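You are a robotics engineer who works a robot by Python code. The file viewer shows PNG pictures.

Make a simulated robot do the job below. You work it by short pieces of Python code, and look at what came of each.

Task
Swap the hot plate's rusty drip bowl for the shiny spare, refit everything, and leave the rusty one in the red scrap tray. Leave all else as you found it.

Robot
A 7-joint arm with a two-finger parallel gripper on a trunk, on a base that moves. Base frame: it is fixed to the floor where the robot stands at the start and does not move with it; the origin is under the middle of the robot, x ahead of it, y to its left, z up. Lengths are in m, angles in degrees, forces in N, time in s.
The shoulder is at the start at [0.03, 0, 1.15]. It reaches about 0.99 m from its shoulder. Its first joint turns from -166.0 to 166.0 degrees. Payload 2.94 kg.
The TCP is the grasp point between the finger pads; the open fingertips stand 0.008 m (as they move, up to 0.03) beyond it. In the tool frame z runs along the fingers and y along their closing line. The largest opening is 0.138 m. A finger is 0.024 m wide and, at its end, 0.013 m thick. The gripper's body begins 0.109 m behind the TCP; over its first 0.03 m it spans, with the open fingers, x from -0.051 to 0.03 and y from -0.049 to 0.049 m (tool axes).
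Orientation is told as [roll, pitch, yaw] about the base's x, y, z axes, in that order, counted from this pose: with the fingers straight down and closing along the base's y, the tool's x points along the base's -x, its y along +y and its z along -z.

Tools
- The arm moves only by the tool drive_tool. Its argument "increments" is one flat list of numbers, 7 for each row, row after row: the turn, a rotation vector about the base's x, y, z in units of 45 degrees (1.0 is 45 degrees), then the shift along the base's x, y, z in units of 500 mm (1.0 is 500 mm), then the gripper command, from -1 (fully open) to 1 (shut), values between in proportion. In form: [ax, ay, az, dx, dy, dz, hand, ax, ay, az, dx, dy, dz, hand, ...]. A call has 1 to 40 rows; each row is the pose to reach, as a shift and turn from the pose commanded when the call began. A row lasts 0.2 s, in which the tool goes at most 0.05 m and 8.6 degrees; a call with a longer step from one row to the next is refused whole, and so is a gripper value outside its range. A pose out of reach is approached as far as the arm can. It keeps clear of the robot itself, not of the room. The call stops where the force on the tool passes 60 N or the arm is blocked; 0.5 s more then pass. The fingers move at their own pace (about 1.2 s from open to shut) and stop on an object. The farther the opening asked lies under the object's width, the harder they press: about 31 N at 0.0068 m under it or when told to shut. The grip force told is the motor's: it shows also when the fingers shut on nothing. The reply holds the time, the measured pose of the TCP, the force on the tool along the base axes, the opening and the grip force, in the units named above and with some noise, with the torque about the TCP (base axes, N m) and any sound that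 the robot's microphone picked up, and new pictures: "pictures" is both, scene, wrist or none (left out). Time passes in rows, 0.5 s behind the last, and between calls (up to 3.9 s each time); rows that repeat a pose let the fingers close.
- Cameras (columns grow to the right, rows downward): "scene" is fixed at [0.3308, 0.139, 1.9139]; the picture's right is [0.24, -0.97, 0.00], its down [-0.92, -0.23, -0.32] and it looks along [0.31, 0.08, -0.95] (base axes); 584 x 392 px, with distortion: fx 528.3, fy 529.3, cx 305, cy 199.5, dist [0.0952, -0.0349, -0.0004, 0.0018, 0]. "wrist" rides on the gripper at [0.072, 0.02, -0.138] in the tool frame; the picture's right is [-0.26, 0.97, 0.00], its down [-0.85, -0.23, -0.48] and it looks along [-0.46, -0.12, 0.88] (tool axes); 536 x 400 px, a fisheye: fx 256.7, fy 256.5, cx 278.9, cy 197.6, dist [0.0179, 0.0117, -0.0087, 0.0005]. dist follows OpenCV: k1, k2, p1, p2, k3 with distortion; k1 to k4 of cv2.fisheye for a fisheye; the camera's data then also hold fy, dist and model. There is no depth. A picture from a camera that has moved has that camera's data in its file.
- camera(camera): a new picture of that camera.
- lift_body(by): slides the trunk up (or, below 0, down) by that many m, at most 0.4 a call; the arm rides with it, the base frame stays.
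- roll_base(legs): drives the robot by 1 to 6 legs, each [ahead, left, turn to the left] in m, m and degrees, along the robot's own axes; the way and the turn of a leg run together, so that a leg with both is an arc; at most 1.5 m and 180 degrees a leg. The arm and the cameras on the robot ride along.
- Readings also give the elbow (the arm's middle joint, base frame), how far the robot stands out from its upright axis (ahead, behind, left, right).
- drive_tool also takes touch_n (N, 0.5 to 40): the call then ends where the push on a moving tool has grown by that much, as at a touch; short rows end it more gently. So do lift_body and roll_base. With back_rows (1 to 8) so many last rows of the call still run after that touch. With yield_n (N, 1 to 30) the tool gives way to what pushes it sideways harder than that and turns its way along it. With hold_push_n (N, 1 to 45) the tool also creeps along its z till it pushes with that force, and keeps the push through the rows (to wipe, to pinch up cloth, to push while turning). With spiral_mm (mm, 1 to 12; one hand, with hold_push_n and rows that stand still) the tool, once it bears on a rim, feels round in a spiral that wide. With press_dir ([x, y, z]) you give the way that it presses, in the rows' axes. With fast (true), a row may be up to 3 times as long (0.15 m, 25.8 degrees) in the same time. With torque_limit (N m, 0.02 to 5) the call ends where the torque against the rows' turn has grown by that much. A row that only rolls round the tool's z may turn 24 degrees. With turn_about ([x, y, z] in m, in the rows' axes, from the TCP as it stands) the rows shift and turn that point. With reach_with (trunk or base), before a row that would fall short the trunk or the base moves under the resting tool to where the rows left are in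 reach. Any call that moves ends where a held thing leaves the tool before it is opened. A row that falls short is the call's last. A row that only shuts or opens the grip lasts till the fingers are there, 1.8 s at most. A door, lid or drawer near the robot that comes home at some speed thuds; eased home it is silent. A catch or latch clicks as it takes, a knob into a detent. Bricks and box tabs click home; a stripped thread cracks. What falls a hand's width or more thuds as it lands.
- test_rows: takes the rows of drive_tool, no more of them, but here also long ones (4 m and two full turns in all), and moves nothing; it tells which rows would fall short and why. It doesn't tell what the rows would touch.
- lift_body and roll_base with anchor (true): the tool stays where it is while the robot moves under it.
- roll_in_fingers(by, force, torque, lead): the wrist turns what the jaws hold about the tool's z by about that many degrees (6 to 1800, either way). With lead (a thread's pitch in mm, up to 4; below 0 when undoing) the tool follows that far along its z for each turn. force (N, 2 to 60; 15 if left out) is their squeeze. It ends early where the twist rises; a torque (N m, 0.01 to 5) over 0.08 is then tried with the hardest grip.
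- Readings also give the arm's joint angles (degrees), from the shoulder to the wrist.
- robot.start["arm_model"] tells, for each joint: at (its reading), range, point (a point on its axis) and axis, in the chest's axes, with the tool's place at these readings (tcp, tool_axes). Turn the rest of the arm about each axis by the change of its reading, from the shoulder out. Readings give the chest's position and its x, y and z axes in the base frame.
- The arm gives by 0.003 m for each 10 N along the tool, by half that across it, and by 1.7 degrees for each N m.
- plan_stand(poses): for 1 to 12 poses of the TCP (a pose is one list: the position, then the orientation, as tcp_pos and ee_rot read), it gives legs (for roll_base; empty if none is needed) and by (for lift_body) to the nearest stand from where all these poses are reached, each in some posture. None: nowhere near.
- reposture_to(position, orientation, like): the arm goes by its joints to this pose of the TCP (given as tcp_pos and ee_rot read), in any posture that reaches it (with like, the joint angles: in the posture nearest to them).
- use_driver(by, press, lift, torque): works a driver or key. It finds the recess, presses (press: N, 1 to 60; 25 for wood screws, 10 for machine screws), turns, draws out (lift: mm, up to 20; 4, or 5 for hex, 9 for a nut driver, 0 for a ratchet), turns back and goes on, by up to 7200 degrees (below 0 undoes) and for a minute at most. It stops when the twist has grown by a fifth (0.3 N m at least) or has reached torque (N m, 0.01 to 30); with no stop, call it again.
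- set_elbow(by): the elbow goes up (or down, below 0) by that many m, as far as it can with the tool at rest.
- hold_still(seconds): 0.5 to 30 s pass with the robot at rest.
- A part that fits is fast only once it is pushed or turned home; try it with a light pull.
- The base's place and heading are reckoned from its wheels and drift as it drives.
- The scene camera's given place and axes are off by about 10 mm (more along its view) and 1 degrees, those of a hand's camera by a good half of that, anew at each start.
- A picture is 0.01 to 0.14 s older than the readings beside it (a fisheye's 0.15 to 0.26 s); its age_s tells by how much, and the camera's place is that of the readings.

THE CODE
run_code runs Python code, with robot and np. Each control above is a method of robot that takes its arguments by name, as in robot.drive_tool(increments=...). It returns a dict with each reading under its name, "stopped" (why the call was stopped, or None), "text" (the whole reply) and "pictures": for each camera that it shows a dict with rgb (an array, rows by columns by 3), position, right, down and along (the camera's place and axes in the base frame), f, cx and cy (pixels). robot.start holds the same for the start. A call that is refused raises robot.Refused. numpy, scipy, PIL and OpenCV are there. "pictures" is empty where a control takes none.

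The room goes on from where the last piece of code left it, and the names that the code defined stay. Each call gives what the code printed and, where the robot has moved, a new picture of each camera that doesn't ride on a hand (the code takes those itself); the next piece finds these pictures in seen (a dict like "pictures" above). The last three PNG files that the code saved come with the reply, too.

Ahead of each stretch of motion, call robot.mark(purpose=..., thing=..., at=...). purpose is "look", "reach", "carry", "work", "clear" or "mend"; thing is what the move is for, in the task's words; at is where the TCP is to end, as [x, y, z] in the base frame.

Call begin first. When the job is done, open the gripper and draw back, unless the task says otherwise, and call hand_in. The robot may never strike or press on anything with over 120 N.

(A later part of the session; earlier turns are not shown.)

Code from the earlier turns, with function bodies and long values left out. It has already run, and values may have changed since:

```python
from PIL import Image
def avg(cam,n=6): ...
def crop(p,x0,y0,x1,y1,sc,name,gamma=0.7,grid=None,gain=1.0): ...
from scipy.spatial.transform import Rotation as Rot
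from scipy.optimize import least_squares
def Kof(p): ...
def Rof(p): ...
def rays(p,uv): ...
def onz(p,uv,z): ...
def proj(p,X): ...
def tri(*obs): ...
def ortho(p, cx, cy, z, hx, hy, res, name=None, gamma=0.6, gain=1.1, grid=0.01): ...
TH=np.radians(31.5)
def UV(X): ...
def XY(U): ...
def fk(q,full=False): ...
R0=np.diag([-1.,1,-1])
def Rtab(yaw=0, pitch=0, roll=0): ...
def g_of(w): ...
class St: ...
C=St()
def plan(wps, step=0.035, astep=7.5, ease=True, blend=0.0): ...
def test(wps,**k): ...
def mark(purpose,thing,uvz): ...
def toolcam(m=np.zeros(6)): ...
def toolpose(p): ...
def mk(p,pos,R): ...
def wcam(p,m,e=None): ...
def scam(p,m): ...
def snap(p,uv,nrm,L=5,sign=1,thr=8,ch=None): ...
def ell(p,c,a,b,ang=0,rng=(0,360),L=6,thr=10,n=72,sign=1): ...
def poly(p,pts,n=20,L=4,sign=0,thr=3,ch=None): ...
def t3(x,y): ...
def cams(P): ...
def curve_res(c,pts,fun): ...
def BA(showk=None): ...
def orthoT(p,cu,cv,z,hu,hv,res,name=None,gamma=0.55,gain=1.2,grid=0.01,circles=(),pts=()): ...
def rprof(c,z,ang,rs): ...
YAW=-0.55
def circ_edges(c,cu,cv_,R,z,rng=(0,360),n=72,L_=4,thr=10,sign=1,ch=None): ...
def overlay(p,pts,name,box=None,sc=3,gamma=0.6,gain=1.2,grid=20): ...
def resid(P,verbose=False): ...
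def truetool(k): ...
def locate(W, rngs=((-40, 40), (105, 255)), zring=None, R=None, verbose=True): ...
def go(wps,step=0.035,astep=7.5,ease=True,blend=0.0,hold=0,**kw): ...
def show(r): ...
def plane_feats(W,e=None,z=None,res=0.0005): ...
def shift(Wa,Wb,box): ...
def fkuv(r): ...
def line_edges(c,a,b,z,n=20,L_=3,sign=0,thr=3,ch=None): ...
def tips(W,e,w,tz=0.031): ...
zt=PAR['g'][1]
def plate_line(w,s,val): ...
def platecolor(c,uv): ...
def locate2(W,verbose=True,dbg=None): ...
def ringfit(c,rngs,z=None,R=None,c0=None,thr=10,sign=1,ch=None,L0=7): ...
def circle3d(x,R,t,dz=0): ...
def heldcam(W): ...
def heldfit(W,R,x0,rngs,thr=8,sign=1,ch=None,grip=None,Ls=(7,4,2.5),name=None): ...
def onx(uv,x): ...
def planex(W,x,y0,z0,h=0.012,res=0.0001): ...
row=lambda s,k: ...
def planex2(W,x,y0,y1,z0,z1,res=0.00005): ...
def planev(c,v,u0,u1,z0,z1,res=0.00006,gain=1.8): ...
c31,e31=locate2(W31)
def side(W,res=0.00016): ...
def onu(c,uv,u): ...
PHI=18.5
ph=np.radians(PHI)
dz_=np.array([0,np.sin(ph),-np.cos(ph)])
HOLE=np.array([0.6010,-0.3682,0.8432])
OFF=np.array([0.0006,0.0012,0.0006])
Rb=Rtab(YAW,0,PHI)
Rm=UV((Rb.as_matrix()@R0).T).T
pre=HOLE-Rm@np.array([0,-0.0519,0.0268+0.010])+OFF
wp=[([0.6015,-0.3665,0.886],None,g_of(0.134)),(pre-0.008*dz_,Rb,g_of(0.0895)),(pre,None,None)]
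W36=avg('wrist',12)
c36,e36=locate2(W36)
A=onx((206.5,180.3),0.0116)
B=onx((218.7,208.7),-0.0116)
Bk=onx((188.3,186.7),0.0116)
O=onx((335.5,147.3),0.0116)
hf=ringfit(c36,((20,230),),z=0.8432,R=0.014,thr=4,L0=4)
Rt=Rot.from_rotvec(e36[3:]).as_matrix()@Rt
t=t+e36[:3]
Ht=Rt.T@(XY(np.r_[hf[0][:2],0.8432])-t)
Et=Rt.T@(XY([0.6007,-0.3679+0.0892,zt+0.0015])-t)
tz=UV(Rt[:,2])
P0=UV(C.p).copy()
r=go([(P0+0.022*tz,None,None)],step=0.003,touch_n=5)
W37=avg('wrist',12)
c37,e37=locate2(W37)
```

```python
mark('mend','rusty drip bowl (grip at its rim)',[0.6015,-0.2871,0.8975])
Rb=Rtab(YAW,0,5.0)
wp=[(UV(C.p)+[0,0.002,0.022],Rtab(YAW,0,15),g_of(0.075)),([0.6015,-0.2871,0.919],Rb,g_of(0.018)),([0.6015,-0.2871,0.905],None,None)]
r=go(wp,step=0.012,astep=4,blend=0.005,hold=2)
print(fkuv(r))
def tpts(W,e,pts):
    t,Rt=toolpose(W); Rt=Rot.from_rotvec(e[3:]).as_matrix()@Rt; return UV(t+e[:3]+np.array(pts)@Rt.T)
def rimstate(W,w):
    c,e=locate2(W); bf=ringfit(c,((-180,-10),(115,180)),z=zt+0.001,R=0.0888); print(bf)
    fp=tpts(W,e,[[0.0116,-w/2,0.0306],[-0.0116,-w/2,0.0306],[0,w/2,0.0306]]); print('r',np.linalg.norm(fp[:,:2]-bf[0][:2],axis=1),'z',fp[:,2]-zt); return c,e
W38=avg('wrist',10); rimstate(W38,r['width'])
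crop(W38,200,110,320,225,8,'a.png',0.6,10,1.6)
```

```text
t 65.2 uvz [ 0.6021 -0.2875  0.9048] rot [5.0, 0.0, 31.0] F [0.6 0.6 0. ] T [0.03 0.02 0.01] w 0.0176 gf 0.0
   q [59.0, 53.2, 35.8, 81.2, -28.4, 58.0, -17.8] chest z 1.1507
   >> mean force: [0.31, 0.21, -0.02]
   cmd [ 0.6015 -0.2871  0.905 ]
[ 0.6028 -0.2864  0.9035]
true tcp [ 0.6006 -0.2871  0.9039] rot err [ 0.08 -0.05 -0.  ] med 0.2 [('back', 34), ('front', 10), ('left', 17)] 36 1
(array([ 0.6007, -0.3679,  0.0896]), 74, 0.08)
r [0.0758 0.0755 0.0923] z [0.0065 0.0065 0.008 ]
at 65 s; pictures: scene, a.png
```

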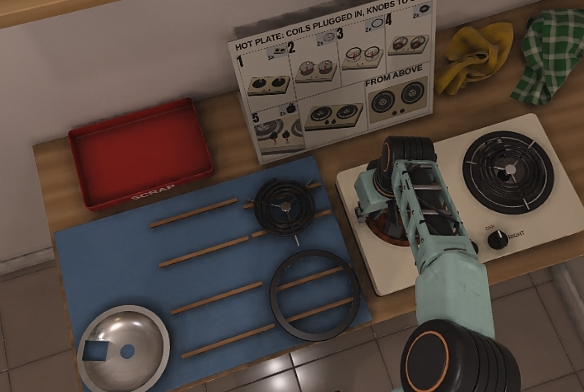

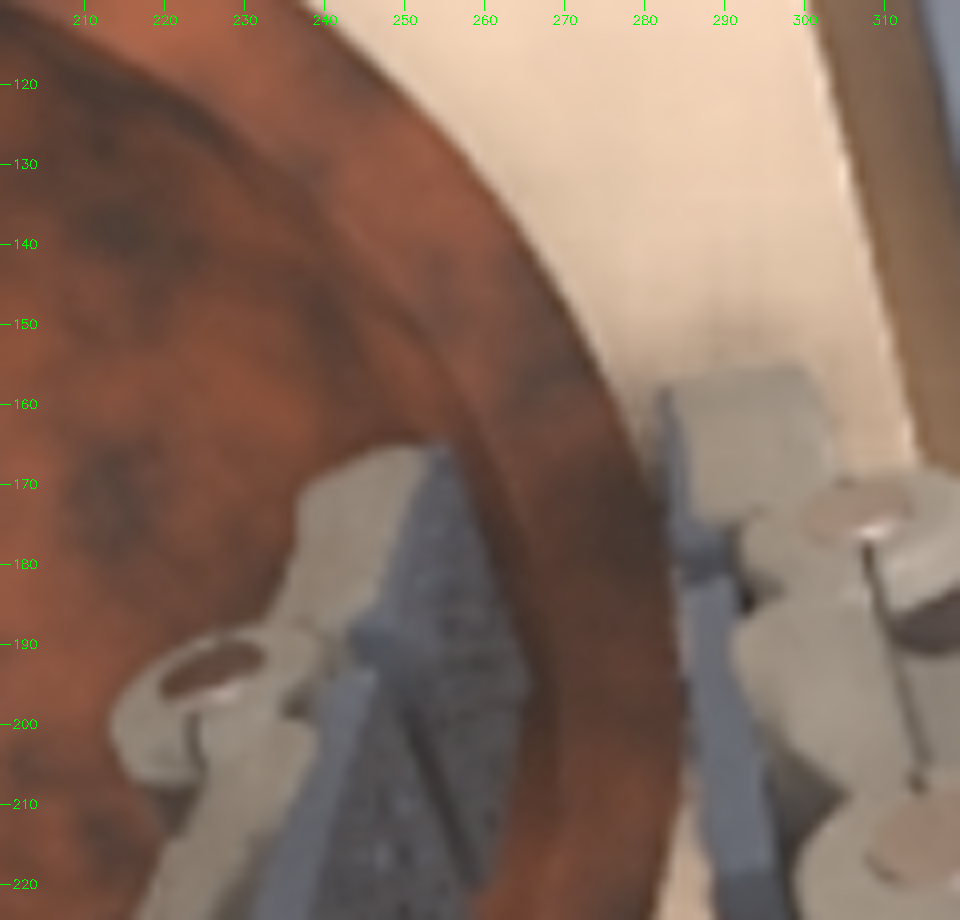

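```python
mark('reach','rusty drip bowl',[0.6015,-0.2888,0.8975])
r=go([([0.6015,-0.2890,0.9025],None,None),([0.6015,-0.2890,0.892],None,None)],step=0.003,touch_n=4)
print(fkuv(r)); W39=avg('wrist',10); rimstate(W39,r['width'])
crop(W39,200,110,320,225,8,'a.png',0.6,10,1.6)
```

```text
t 66.8 uvz [ 0.6027 -0.2881  0.8982] rot [5.1, 0.0, 31.0] F [-0.2 -0.2  1.1] T [ 0.02 -0.01  0.  ] w 0.0176 gf 0.0
   q [58.9, 53.9, 35.4, 80.8, -28.5, 57.6, -18.1] chest z 1.1507
   >> stopped in row 5: the force on the tool changed by as much as was asked; the commanded pose now lies on the row's line, as far along as the tool got
   cmd [ 0.6015 -0.289   0.8982]
[ 0.6029 -0.2892  0.8975]
true tcp [ 0.6005 -0.2897  0.8973] rot err [ 0.05  0.01 -0.  ] med 0.22 [('back', 33), ('front', 8), ('left', 17)] 35 1
(array([ 0.6007, -0.3679,  0.0895]), 73, 0.08)
r [0.0732 0.0729 0.0897] z [-0.0001 -0.0002  0.0014]
at 67 s; pictures: scene, a.png
```

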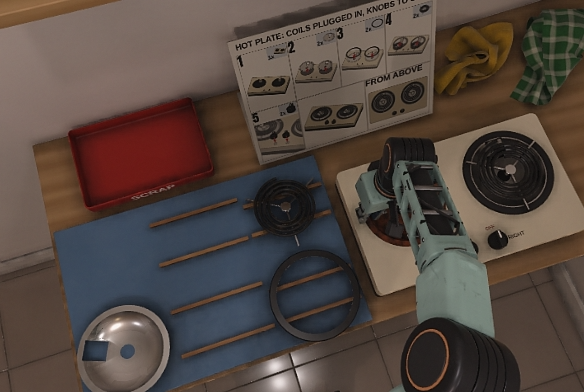

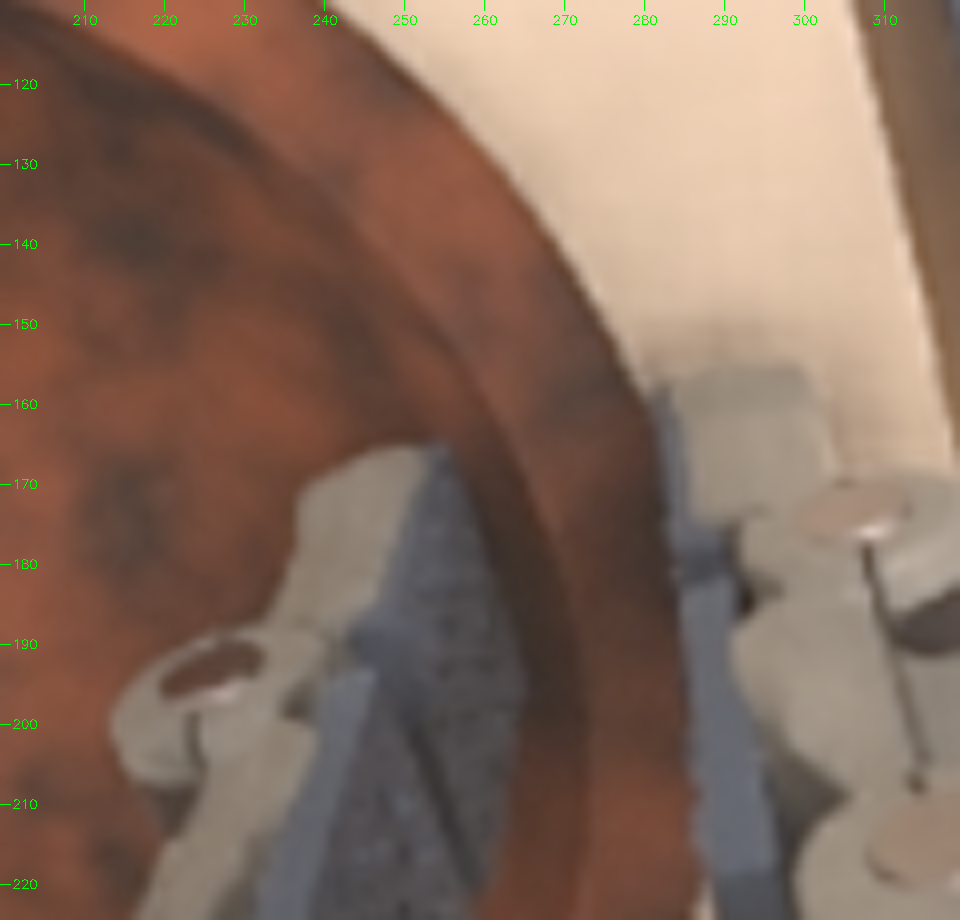

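```python
mark('work','rusty drip bowl: draw its rim up out of the well',[0.6015,-0.279,0.903])
r=go([([0.6015,-0.2835,0.8973],None,None)],step=0.002,hold=2)
print(fkuv(r)); W40=avg('wrist',10); rimstate(W40,r['width'])
Image.fromarray(np.hstack([crop(W,200,110,320,225,7,'a.png',0.6,10,1.6) for W in(W39,W40)])).save('a.png')
```

```text
t 68.1 uvz [ 0.6024 -0.2862  0.8988] rot [4.5, -0.1, 31.1] F [ 0.4 -4.9  3.9] T [-0.12  0.    0.01] w 0.0179 gf 1.7
   q [58.6, 53.4, 35.2, 81.7, -28.7, 56.9, -17.4] chest z 1.1507
   >> mean force: [3.17, -3.73, 3.93]
   cmd [ 0.6015 -0.2835  0.8973]
[ 0.6029 -0.286   0.8974]
true tcp [ 0.6003 -0.287   0.8973] rot err [ 0.04 -0.05 -0.08] med 0.16 [('back', 33), ('front', 8), ('left', 16)] 34 1
(array([ 0.6008, -0.3677,  0.0895]), 74, 0.11)
r [0.0754 0.0749 0.0921] z [-0.0001 -0.      0.0014]
at 68 s; pictures: scene, a.png
```

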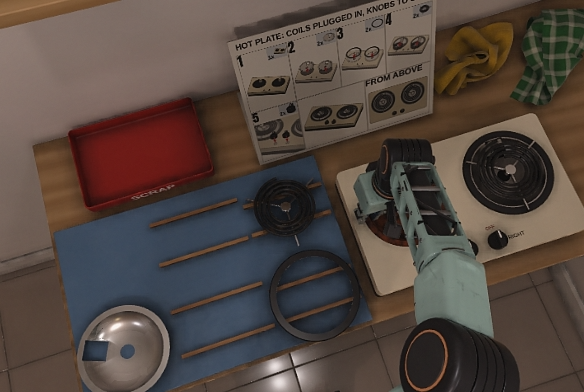

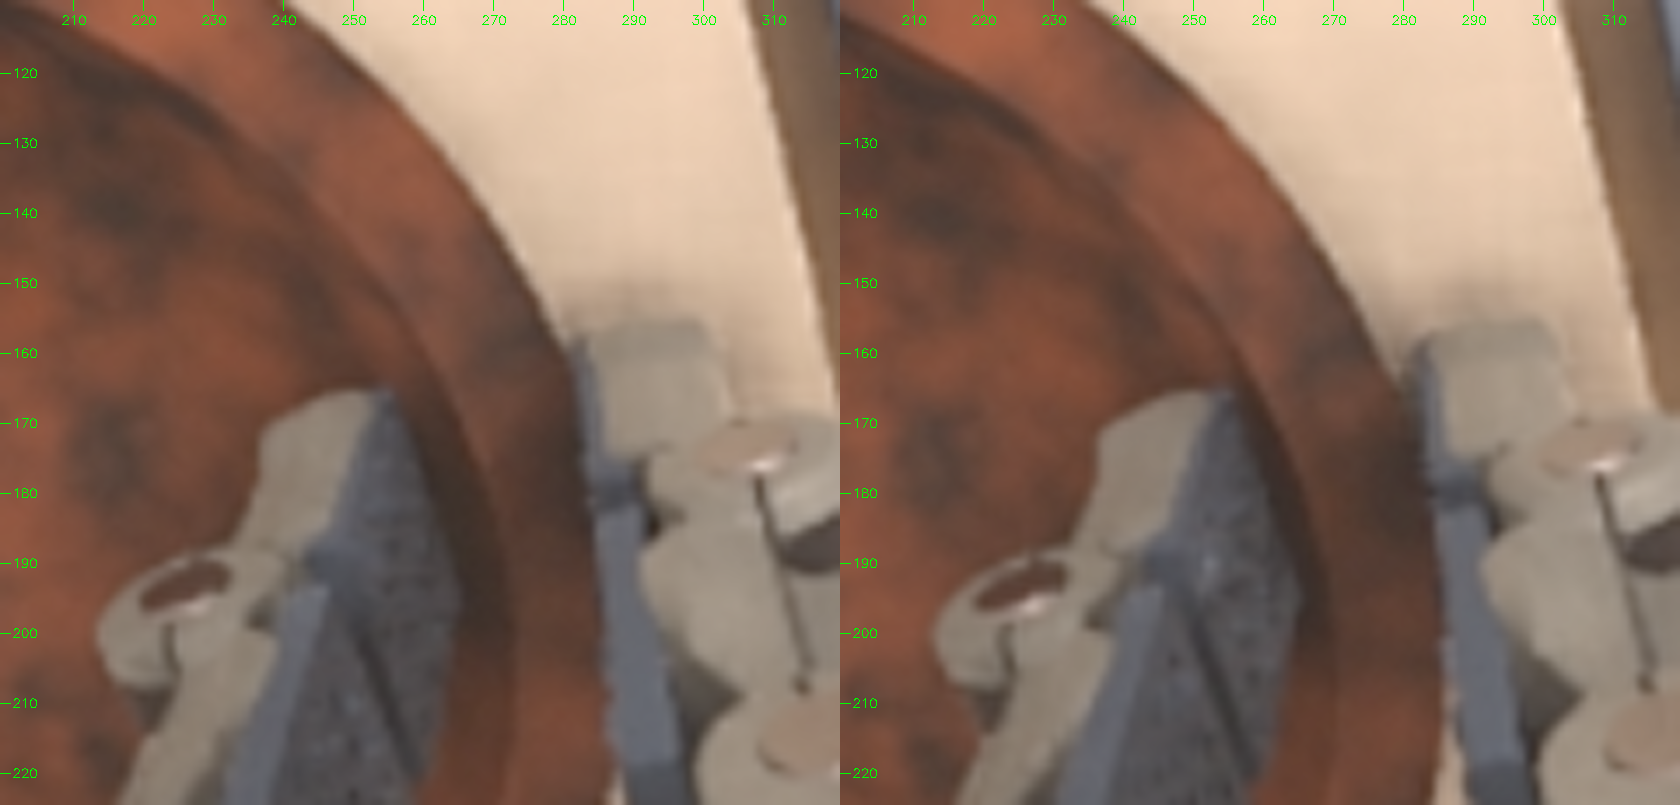

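```python
r=go([([0.6015,-0.2802,0.9038],None,None)],step=0.002,hold=2)
print(fkuv(r)); W41=avg('wrist',10); rimstate(W41,r['width'])
for k,b in dict(near=(225,115,275,155),hole=(160,165,200,205),far=(66,150,110,215),edge=(290,60,320,140)).items():
    try: print(k,shift(W40,W41,b))
    except Exception: print(k,'fail')
Image.fromarray(np.hstack([crop(W,200,90,320,225,7,'a.png',0.6,10,1.6) for W in(W40,W41)])).save('a.png')
```

```text
t 69.6 uvz [ 0.6006 -0.2827  0.9031] rot [4.7, 0.0, 31.0] F [ 0.1 -3.5  0.8] T [-0.15  0.01  0.07] w 0.0179 gf 1.8
   q [58.6, 52.5, 35.4, 82.4, -28.3, 57.2, -17.2] chest z 1.1507
   >> mean force: [2.65, -3.73, 0.3]
   cmd [ 0.6015 -0.2802  0.9038]
[ 0.6019 -0.2816  0.9033]
true tcp [ 0.5998 -0.2829  0.9033] rot err [ 0.08  0.03 -0.03] med 0.25 [('back', 33), ('front', 10), ('left', 16)] 36 1
(array([ 0.6001, -0.3652,  0.0895]), 73, 0.24)
r [0.077  0.0766 0.0938] z [0.0059 0.0059 0.0074]
near [-0.96 -0.66]
hole [ 0.49 -1.92]
far [ 2.48 -2.96]
edge [-6.97  1.44]
at 70 s; pictures: scene, a.png
```

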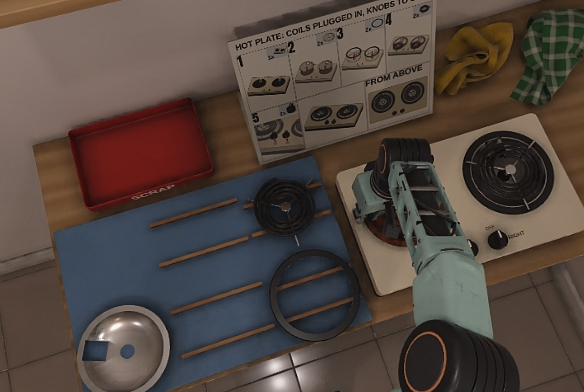

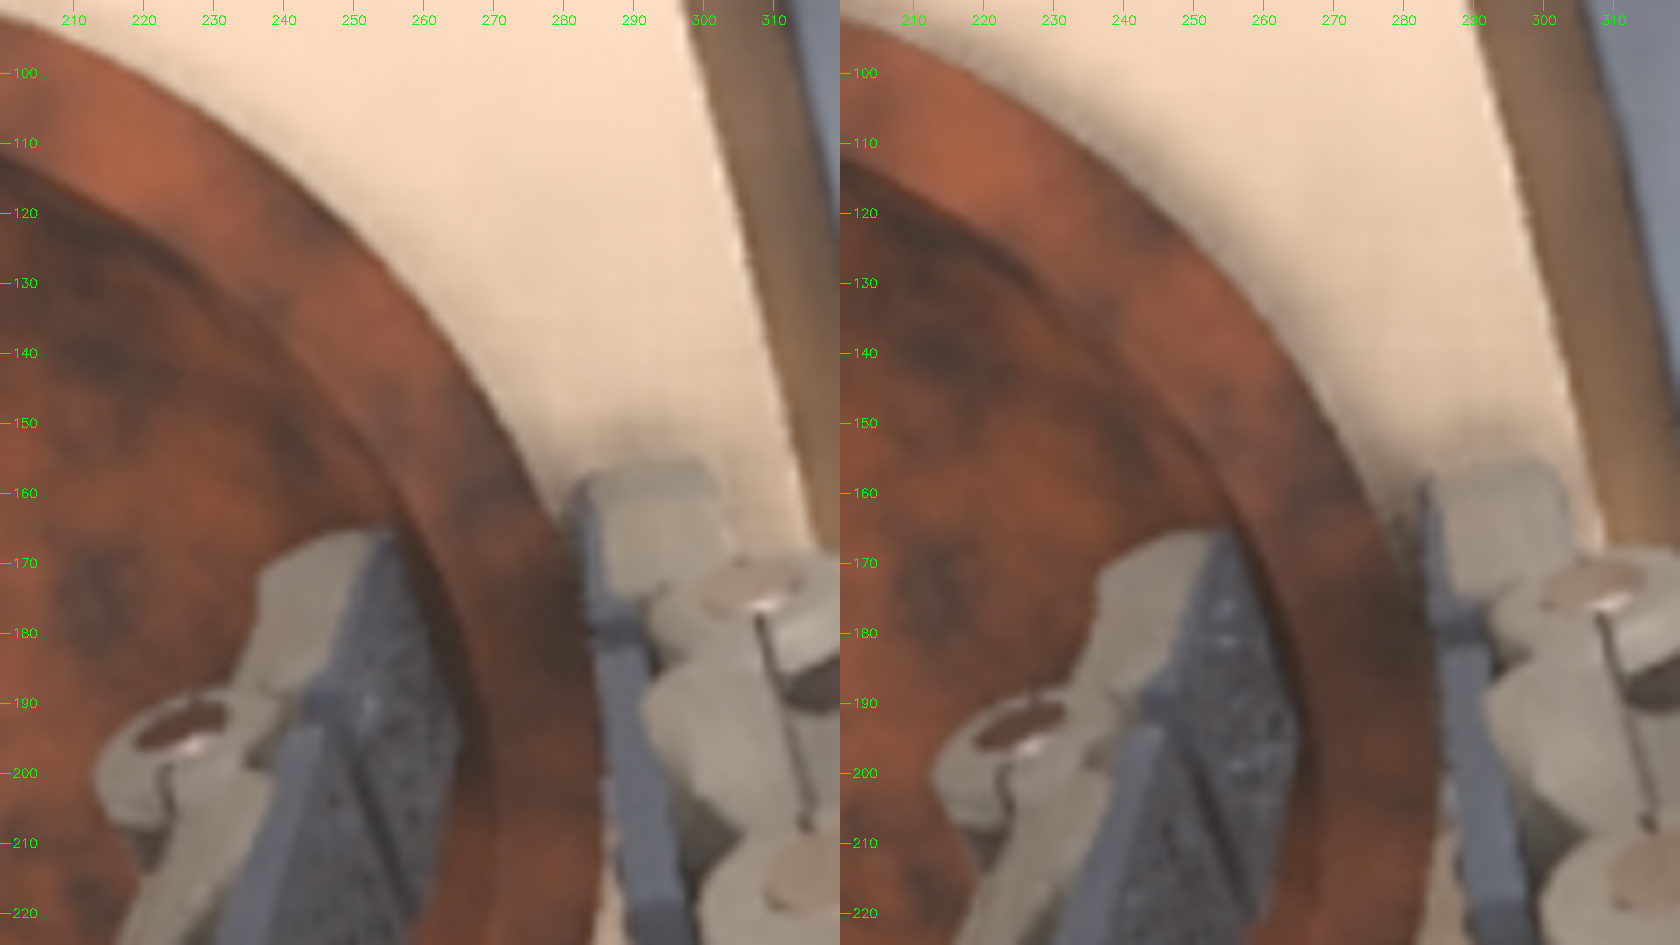

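```python
def bowlfit(W,x0,specs,Ls=(4,2.5),name=None,verbose=True,prior=None):
    c=heldcam(W); x=np.array(x0,float)
    for L_ in Ls:
        Q=[]
        for R,dz,rngs,sign,thr,ch in specs:
            t=np.radians(np.concatenate([np.arange(a,b,3. if R>0.03 else 10.) for a,b in rngs])); uv=proj(c,circle3d(x,R,t,dz)); nr=proj(c,circle3d(x,R+.001,t,dz))-uv; nr/=np.linalg.norm(nr,axis=1)[:,None]
            Q.append(snap(c,uv,nr,L_,sign,thr,ch).reshape(-1,2))
        def res(x):
            n=Rot.from_rotvec([x[3],x[4],0]).as_matrix()[:,2]; o=[]
            for (R,dz,*_),q in zip(specs,Q):
                if len(q)<3: continue
                ce=x[:3]+n*dz
                def f(c,q):
                    d=rays(c,q); X=c['position']+d*(((ce-c['position'])@n)/(d@n))[:,None]; return np.linalg.norm(X-ce,axis=1)-R
                o.append(curve_res(c,q,f)/0.3)
            return np.concatenate(o)
        s=least_squares(res,x,loss='soft_l1',x_scale=0.001); x=s.x
    if verbose: print('centre',x[:3],'tilt a,b',np.degrees(x[3:]).round(2),[len(q) for q in Q],np.median(np.abs(s.fun)).round(2))
    if name: overlay(W,np.vstack(Q),name)
    return x
RSPEC=[(0.0893,-0.0005,((-180,-10),(112,180)),1,8,None),(0.0770,0,((-180,-110),(112,180)),1,1.0,None),(0.014,-0.0245,((0,360),),1,3,None)]
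def pads_in_bowl(x,w):
    Rm=Rot.from_rotvec([x[3],x[4],0]).as_matrix(); P=(np.array([[0.0116,-w/2,-0.0306],[-0.0116,-w/2,-0.0306],[0,w/2,-0.0306]])-x[:3])@Rm
    print('   pad r',np.hypot(P[:,0],P[:,1]),'z rel flange top',P[:,2])
for W,w in((W39,0.0176),(W40,0.0179),(W41,0.0179)):
    xb=bowlfit(W,[0,-0.082,-0.022,-0.075,0],RSPEC,Ls=(6,4,2.5)); pads_in_bowl(xb,w)
print(ringfit(c31,((110,250),),z=zt+0.0015,R=0.0765,thr=2,L0=4))
```

```text
centre [ 0.0006 -0.0803 -0.0225] tilt a,b [-5.52 -0.12] [76, 47, 36] 0.68
   pad r [0.0728 0.073  0.0895] z rel flange top [-0.0012 -0.0011  0.0005]
centre [ 0.001  -0.0825 -0.0229] tilt a,b [-4.98 -0.  ] [76, 47, 35] 0.67
   pad r [0.0747 0.075  0.0918] z rel flange top [-0.0013 -0.0013  0.0002]
centre [ 0.0007 -0.084  -0.0263] tilt a,b [-3.58  0.12] [77, 47, 36] 0.65
   pad r [0.076  0.0762 0.0931] z rel flange top [0.0005 0.0004 0.0015]
(array([ 0.601 , -0.368 ,  0.0776]), 46, 0.06)
at 70 s; pictures: none, as the robot has not moved
```

```python
RSPEC=[(0.0893,-0.0005,((-180,-10),(112,180)),1,8,None),(0.0776,0,((-180,-110),(112,180)),1,1.0,None),(0.014,-0.0245,((0,360),),1,3,None)]
r=go([([0.6018,-0.2752,0.9085],None,None)],step=0.002,hold=2)
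print(fkuv(r)); W42=avg('wrist',10); c42,e42=locate2(W42)
for W,w in((W39,0.0176),(W40,0.0179),(W41,0.0179),(W42,r['width'])):
    xb=bowlfit(W,[0,-0.082,-0.024,-0.065,0],RSPEC,Ls=(8,6,4,2.5)); pads_in_bowl(xb,w)
Image.fromarray(np.hstack([crop(W,60,60,330,300,3,'a.png',0.6,20,1.4) for W in(W41,W42)])).save('a.png')
```

```text
t 71.1 uvz [ 0.6023 -0.2756  0.9076] rot [5.1, 0.0, 31.0] F [0.2 0.3 0.4] T [ 0.02  0.02 -0.04] w 0.0176 gf 0.0
   q [58.5, 51.9, 35.7, 83.0, -27.8, 57.3, -16.9] chest z 1.1507
   >> mean force: [0.27, 0.05, 0.31]
   cmd [ 0.6018 -0.2752  0.9085]
[ 0.6028 -0.2752  0.9072]
true tcp [ 0.6003 -0.2754  0.9071] rot err [ 0.09 -0.19  0.07] med 0.28 [('back', 34), ('front', 11), ('left', 17)] 36 2
centre [ 0.0009 -0.0803 -0.0226] tilt a,b [-5.48  0.09] [76, 47, 36] 0.34
   pad r [0.0728 0.0731 0.0895] z rel flange top [-0.0012 -0.0012  0.0005]
centre [ 0.0013 -0.0825 -0.0229] tilt a,b [-4.94  0.19] [76, 47, 35] 0.33
   pad r [0.0747 0.0751 0.0918] z rel flange top [-0.0013 -0.0014  0.0002]
centre [ 0.0011 -0.084  -0.0265] tilt a,b [-3.62  0.36] [77, 47, 36] 0.34
   pad r [0.0759 0.0762 0.0931] z rel flange top [0.0007 0.0006 0.0018]
centre [ 0.0013 -0.0954 -0.031 ] tilt a,b [-5.28  0.05] [79, 47, 36] 0.32
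   pad r [0.0868 0.0872 0.1038] z rel flange top [0.0084 0.0084 0.01  ]
at 71 s; pictures: scene, a.png
```

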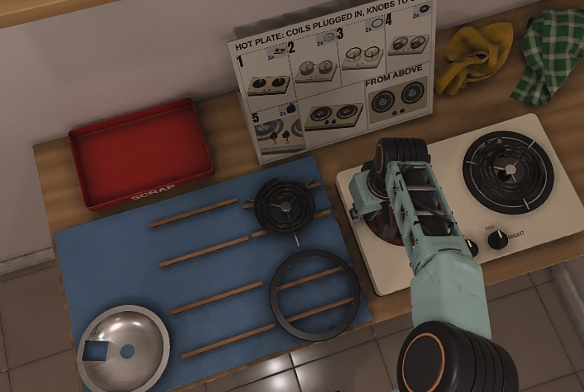

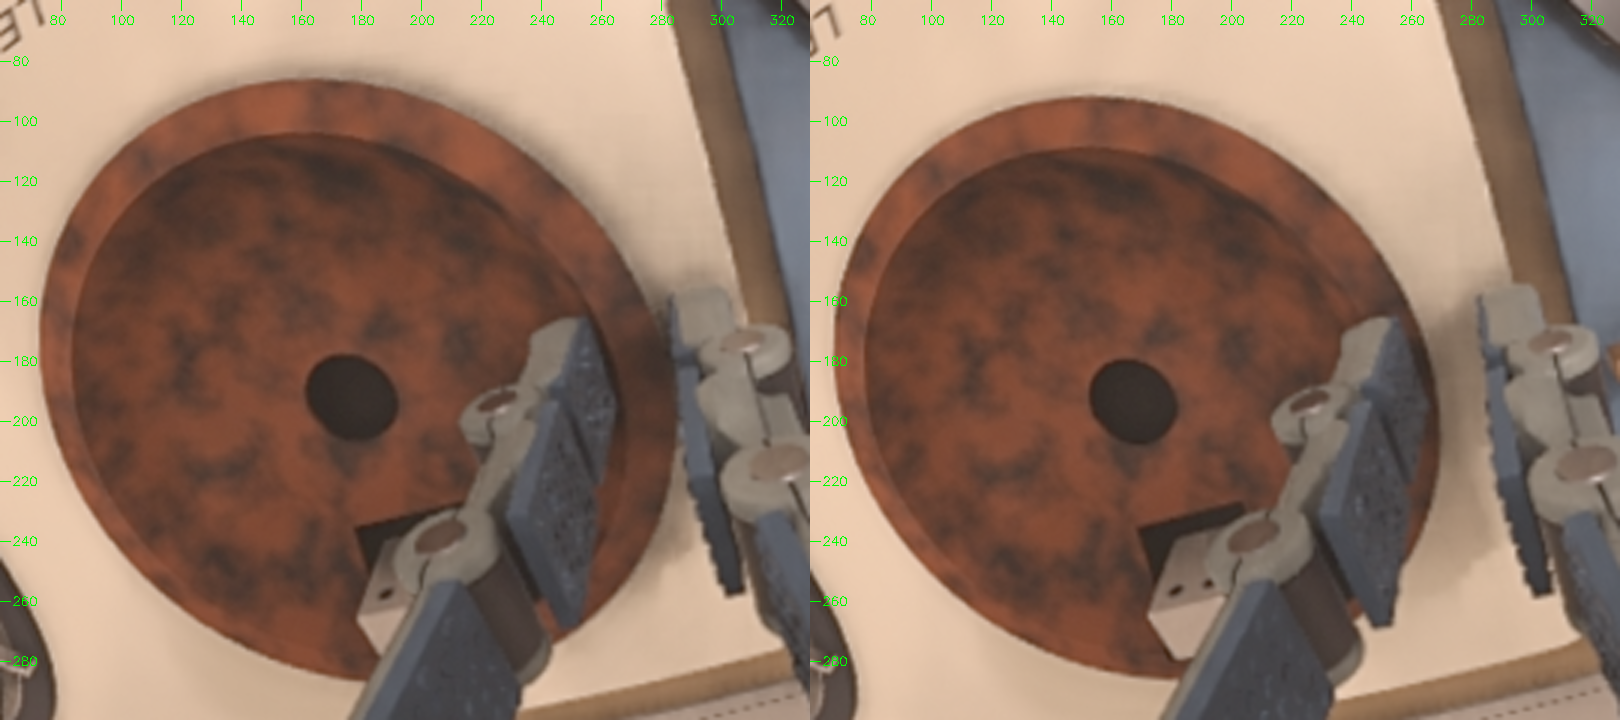

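```python
bf=ringfit(c42,((-180,-10),(115,180)),z=zt+0.001,R=0.0888); print(bf)
vb=bf[0][1]+0.0806-0.0309*np.sin(np.radians(13))+0.0006; ub=bf[0][0]+0.0012
mark('mend','rusty drip bowl (grip at its rim)',[ub,vb,0.895])
r=go([([ub,vb,0.905],Rtab(YAW,0,13),g_of(0.0235))],step=0.008,astep=4)
r=go([([ub,vb,0.890],None,None)],step=0.003,touch_n=4)
print(fkuv(r)); W43=avg('wrist',10); rimstate(W43,r['width'])
crop(W43,200,110,320,225,8,'a.png',0.6,10,1.6)
```

```text
(array([ 0.6009, -0.3678,  0.0896]), 76, 0.11)
t 72.4 uvz [ 0.6019 -0.2928  0.904 ] rot [13.0, 0.4, 30.9] F [ 0.1 -0.4 -0.8] T [-0.01  0.02  0.04] w 0.0229 gf 0.0
   q [61.3, 58.4, 37.9, 72.8, -23.5, 66.0, -24.5] chest z 1.1507
   cmd [ 0.6021 -0.2936  0.905 ]
t 74.1 uvz [ 0.6016 -0.2933  0.8957] rot [13.0, 0.2, 31.1] F [ 0.1 -0.6  0.5] T [ 0.03 -0.04 -0.01] w 0.0229 gf 0.0
   q [61.1, 59.1, 37.4, 72.9, -23.6, 65.0, -24.6] chest z 1.1506
   >> stopped in row 6: the force on the tool changed by as much as was asked; the commanded pose now lies on the row's line, as far along as the tool got
   cmd [ 0.6021 -0.2936  0.8957]
[ 0.6024 -0.2943  0.8949]
true tcp [ 0.601  -0.2945  0.8947] rot err [ 0.09  0.05 -0.11] med 0.25 [('back', 31), ('front', 4), ('left', 16)] 26 2
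(array([ 0.6011, -0.3679,  0.0894]), 72, 0.08)
r [0.0704 0.07   0.0915] z [-0.0037 -0.0039  0.0014]
at 74 s; pictures: scene, a.png
```

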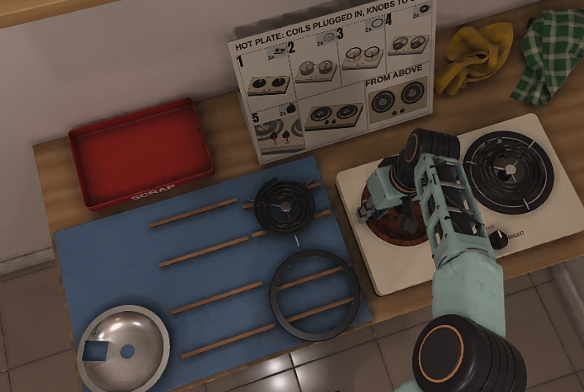

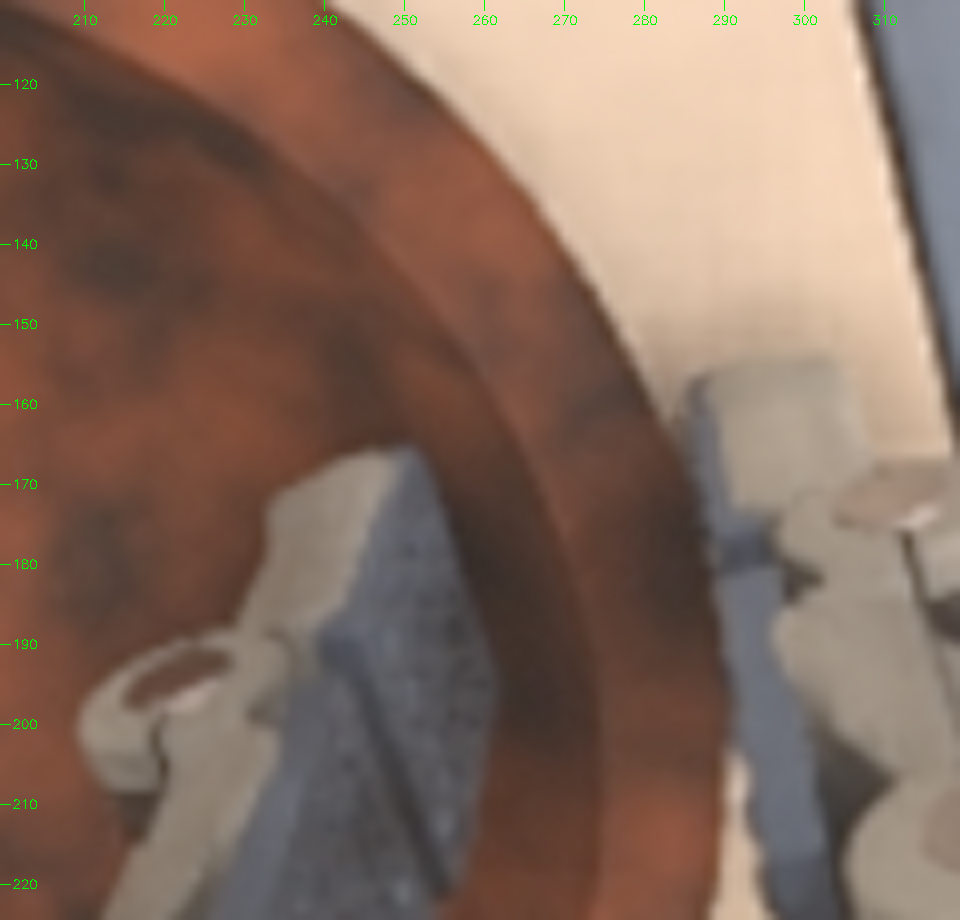

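```python
mark('reach','rusty drip bowl',[ub,vb,0.894])
r=go([([ub,vb+0.0005,0.8938],None,None)])
r=go([(None,None,g_of(0.0140))],hold=2)
print(fkuv(r)); W44=avg('wrist',10); rimstate(W44,r['width'])
for W,w in((W43,0.0229),(W44,r['width'])):
    xb=bowlfit(W,[0,-0.078,-0.011,-0.23,0],RSPEC,Ls=(8,6,4,2.5)); pads_in_bowl(xb,w)
Image.fromarray(np.hstack([crop(W,200,110,320,225,7,'a.png',0.6,10,1.6) for W in(W43,W44)])).save('a.png')
```

```text
t 74.5 uvz [ 0.6016 -0.2933  0.8956] rot [12.9, 0.2, 31.1] F [-1.   0.   4.3] T [ 0.09 -0.08  0.01] w 0.0229 gf 0.1
   q [61.0, 59.1, 37.4, 72.9, -23.6, 65.0, -24.6] chest z 1.1508
   cmd [ 0.6021 -0.2931  0.8938]
t 75.5 uvz [ 0.6021 -0.2911  0.8959] rot [12.8, 0.1, 31.1] F [-0.9  1.2  4.5] T [-0.1   0.05 -0.03] w 0.018 gf 14.4
   q [61.1, 58.9, 37.5, 73.3, -23.6, 64.6, -24.6] chest z 1.1507
   >> mean force: [-0.64, 0.11, 4.61]
   cmd [ 0.6021 -0.2931  0.8938]
[ 0.6035 -0.2926  0.8953]
code35:5: RuntimeWarning: divide by zero encountered in divide
  return (col[:,0]>105)&(col[:,0]/col[:,2]>1.3)&(col[:,0]/col[:,2]<1.95)
true tcp [ 0.6008 -0.2936  0.895 ] rot err [ 0.03  0.08 -0.09] med 0.26 [('back', 31), ('front', 4), ('left', 17)] 27 2
(array([ 0.601 , -0.3674,  0.0895]), 72, 0.08)
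r [0.0729 0.0726 0.0894] z [-0.003 -0.003  0.001]
centre [ 0.0012 -0.0775 -0.01  ] tilt a,b [-13.36  -0.34] [74, 47, 32] 0.33
   pad r [0.0698 0.0702 0.0913] z rel flange top [-0.0048 -0.0047  0.0005]
centre [ 0.0009 -0.0777 -0.0099] tilt a,b [-13.03  -0.09] [75, 47, 36] 0.33
   pad r [0.0724 0.0727 0.0891] z rel flange top [-0.0047 -0.0046 -0.0006]
at 76 s; pictures: scene, a.png
```

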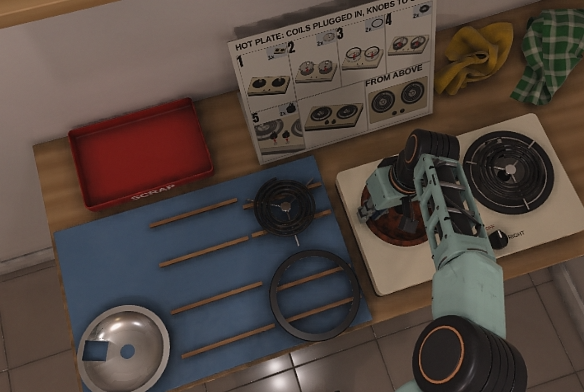

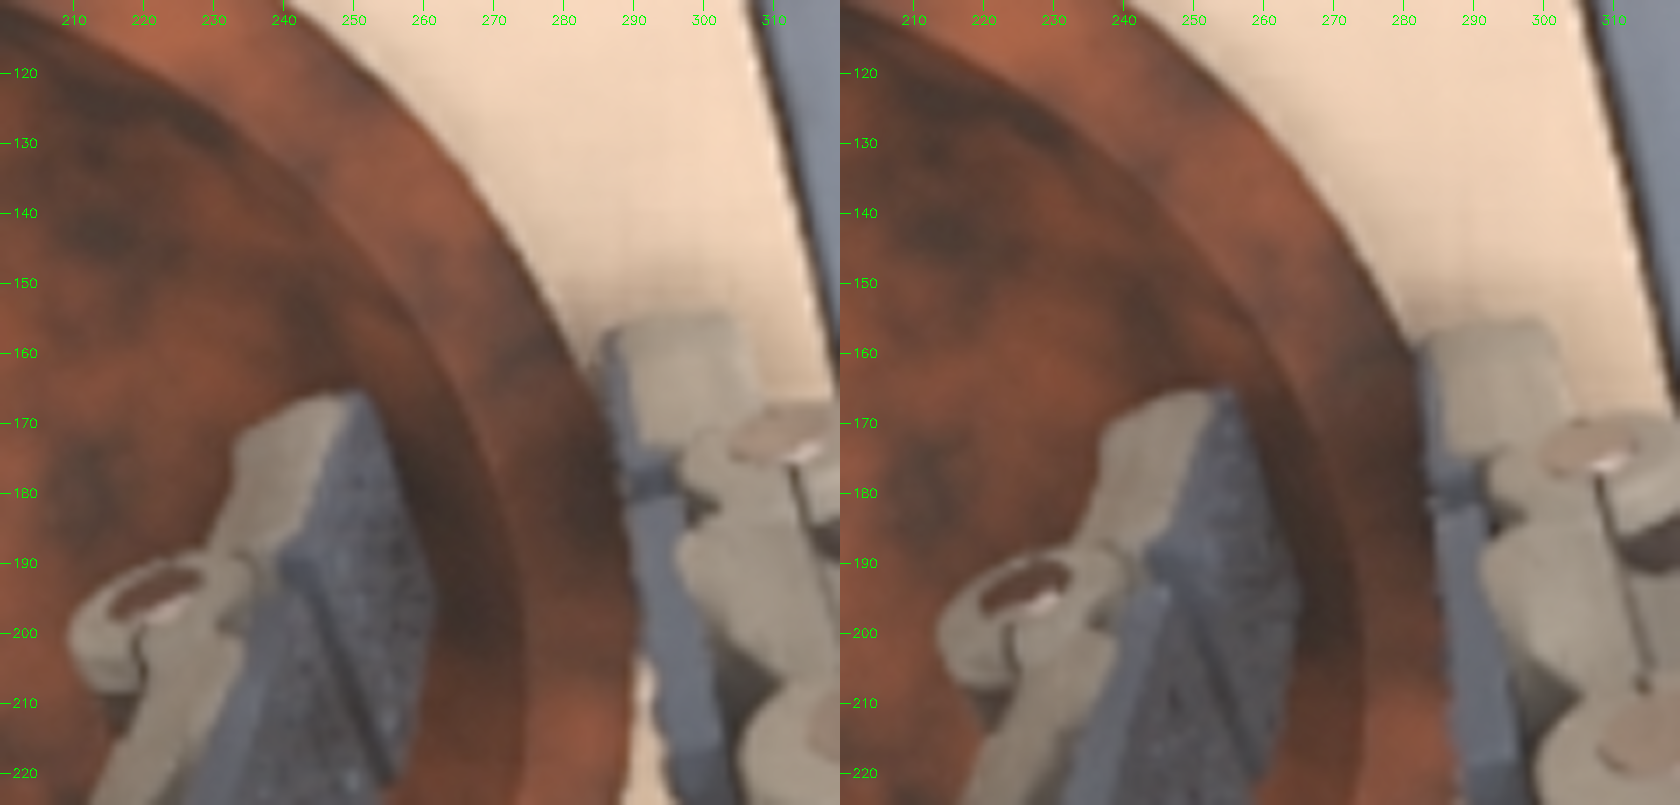

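```python
mark('carry','rusty drip bowl to the scrap tray',[0.82,0.13,0.86])
r=go([([ub,vb+0.0005,0.9115],None,None)],step=0.004,hold=2)
print(fkuv(r)); W45=avg('wrist',10); c45,e45=locate2(W45)
xb=bowlfit(W45,[0,-0.079,-0.014,-0.19,0],RSPEC,Ls=(8,6,4,2.5)); pads_in_bowl(xb,r['width'])
Image.fromarray(np.hstack([crop(W,50,50,330,310,3,'a.png',0.6,20,1.4) for W in(W44,W45)])).save('a.png')
```

```text
t 77.2 uvz [ 0.6011 -0.292   0.91  ] rot [12.9, 0.1, 31.1] F [0.1 0.5 0.1] T [-0.03  0.02  0.01] w 0.0164 gf 9.2
   q [61.3, 57.5, 37.8, 73.2, -22.9, 66.0, -24.7] chest z 1.1507
   >> mean force: [0.19, 0.13, 0.43]
   cmd [ 0.6021 -0.2931  0.9115]
[ 0.6028 -0.293   0.9106]
true tcp [ 0.6007 -0.2938  0.9105] rot err [-0.02 -0.03 -0.06] med 0.26 [('back', 32), ('front', 7), ('left', 19)] 29 2
centre [ 0.0009 -0.08   -0.0175] tilt a,b [-8.06 -0.2 ] [76, 47, 36] 0.34
   pad r [0.0737 0.074  0.0892] z rel flange top [-0.003  -0.0029 -0.0006]
at 77 s; pictures: scene, a.png
```

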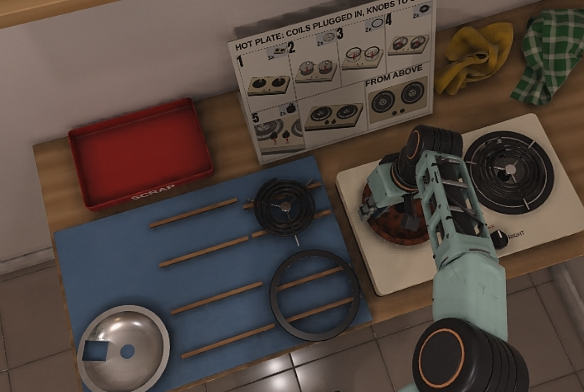

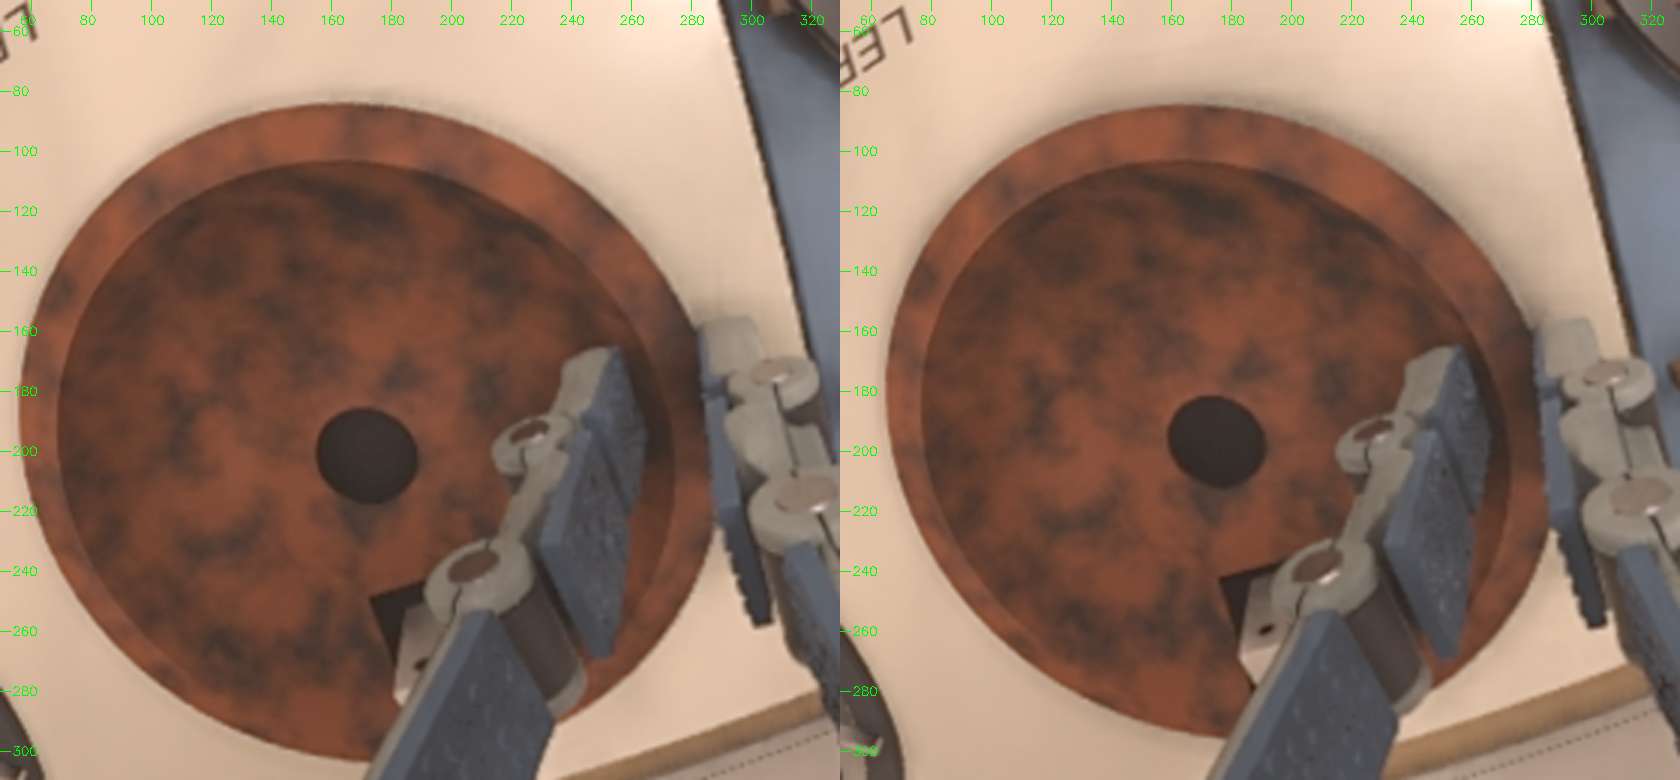

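```python
def Rt2(yaw,roll=0,pitch=0): return Rot.from_euler('z',TH+np.radians(yaw))*Rot.from_euler('y',pitch,degrees=True)*Rot.from_euler('x',roll,degrees=True)
def bowl_world(W,e,x):
    t,Rt=toolpose(W); Rt=Rot.from_rotvec(e[3:]).as_matrix()@Rt@R0; n=UV(Rt@Rot.from_rotvec([x[3],x[4],0]).as_matrix()[:,2]); c=UV(t+e[:3]+Rt@x[:3])
    print('   bowl centre',c,'dz',round(c[2]-zt,4),'slope up along u,v (deg)',np.degrees(-n[:2]/n[2]).round(2)); return c,n
bowl_world(W45,e45,xb)
P0=UV(C.p).copy(); piv=np.array([0.666+0.0014,-0.3675+0.0007])
wp=[]
for f in(0.25,0.5,0.75,1.0):
    a=np.radians(-14.2*f); Rm=np.array([[np.cos(a),-np.sin(a)],[np.sin(a),np.cos(a)]]); ro=13+3.5*f
    p=piv+Rm@(P0[:2]-piv-[0,0.0306*(np.sin(np.radians(ro))-np.sin(np.radians(13)))])+[0,-0.0005*f]
    wp.append((np.r_[p,P0[2]+0.0045*min(1,2*f)],Rt2(YAW-14.2*f,ro),None))
mark('mend','rusty drip bowl (rest it on the edge of the well for a firm grip)',wp[-1][0])
r=go(wp,step=0.005,astep=2.5,hold=2)
W46=avg('wrist',10); c46,e46=locate2(W46)
xb=bowlfit(W46,xb,RSPEC,Ls=(8,6,4,2.5)); pads_in_bowl(xb,r['width']); bowl_world(W46,e46,xb)
crop(W46,30,40,380,330,4,'a.png',0.6,20,1.4)
```

```text
bowl centre [ 0.6008 -0.3679  0.8756] dz 0.0095 slope up along u,v (deg) [0.07 4.86]
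t 78.7 uvz [ 0.619  -0.2836  0.9136] rot [15.8, 0.0, 19.6] F [ 0.1  0.4 -0.6] T [ 0.01 -0.06  0.  ] w 0.0131 gf 0.0
   q [61.0, 57.5, 37.1, 72.7, -18.1, 64.4, -15.9] chest z 1.1507
   >> stopped in row 7: the held thing left the tool; the commanded pose is now the measured one
   cmd [ 0.619  -0.2836  0.9136]
true tcp [ 0.6143 -0.2857  0.9148] rot err [-0.25  0.12  1.59] med 0.33 [('back', 23), ('front', 8), ('left', 19)] 30 2
centre [ 0.002  -0.0841 -0.0199] tilt a,b [-11.5    0.17] [77, 47, 36] 0.33
   pad r [0.0787 0.0793 0.091 ] z rel flange top [0.005  0.005  0.0076]
   bowl centre [ 0.6026 -0.3606  0.8731] dz 0.007 slope up along u,v (deg) [0.5  3.96]
at 79 s; pictures: scene, a.png
```

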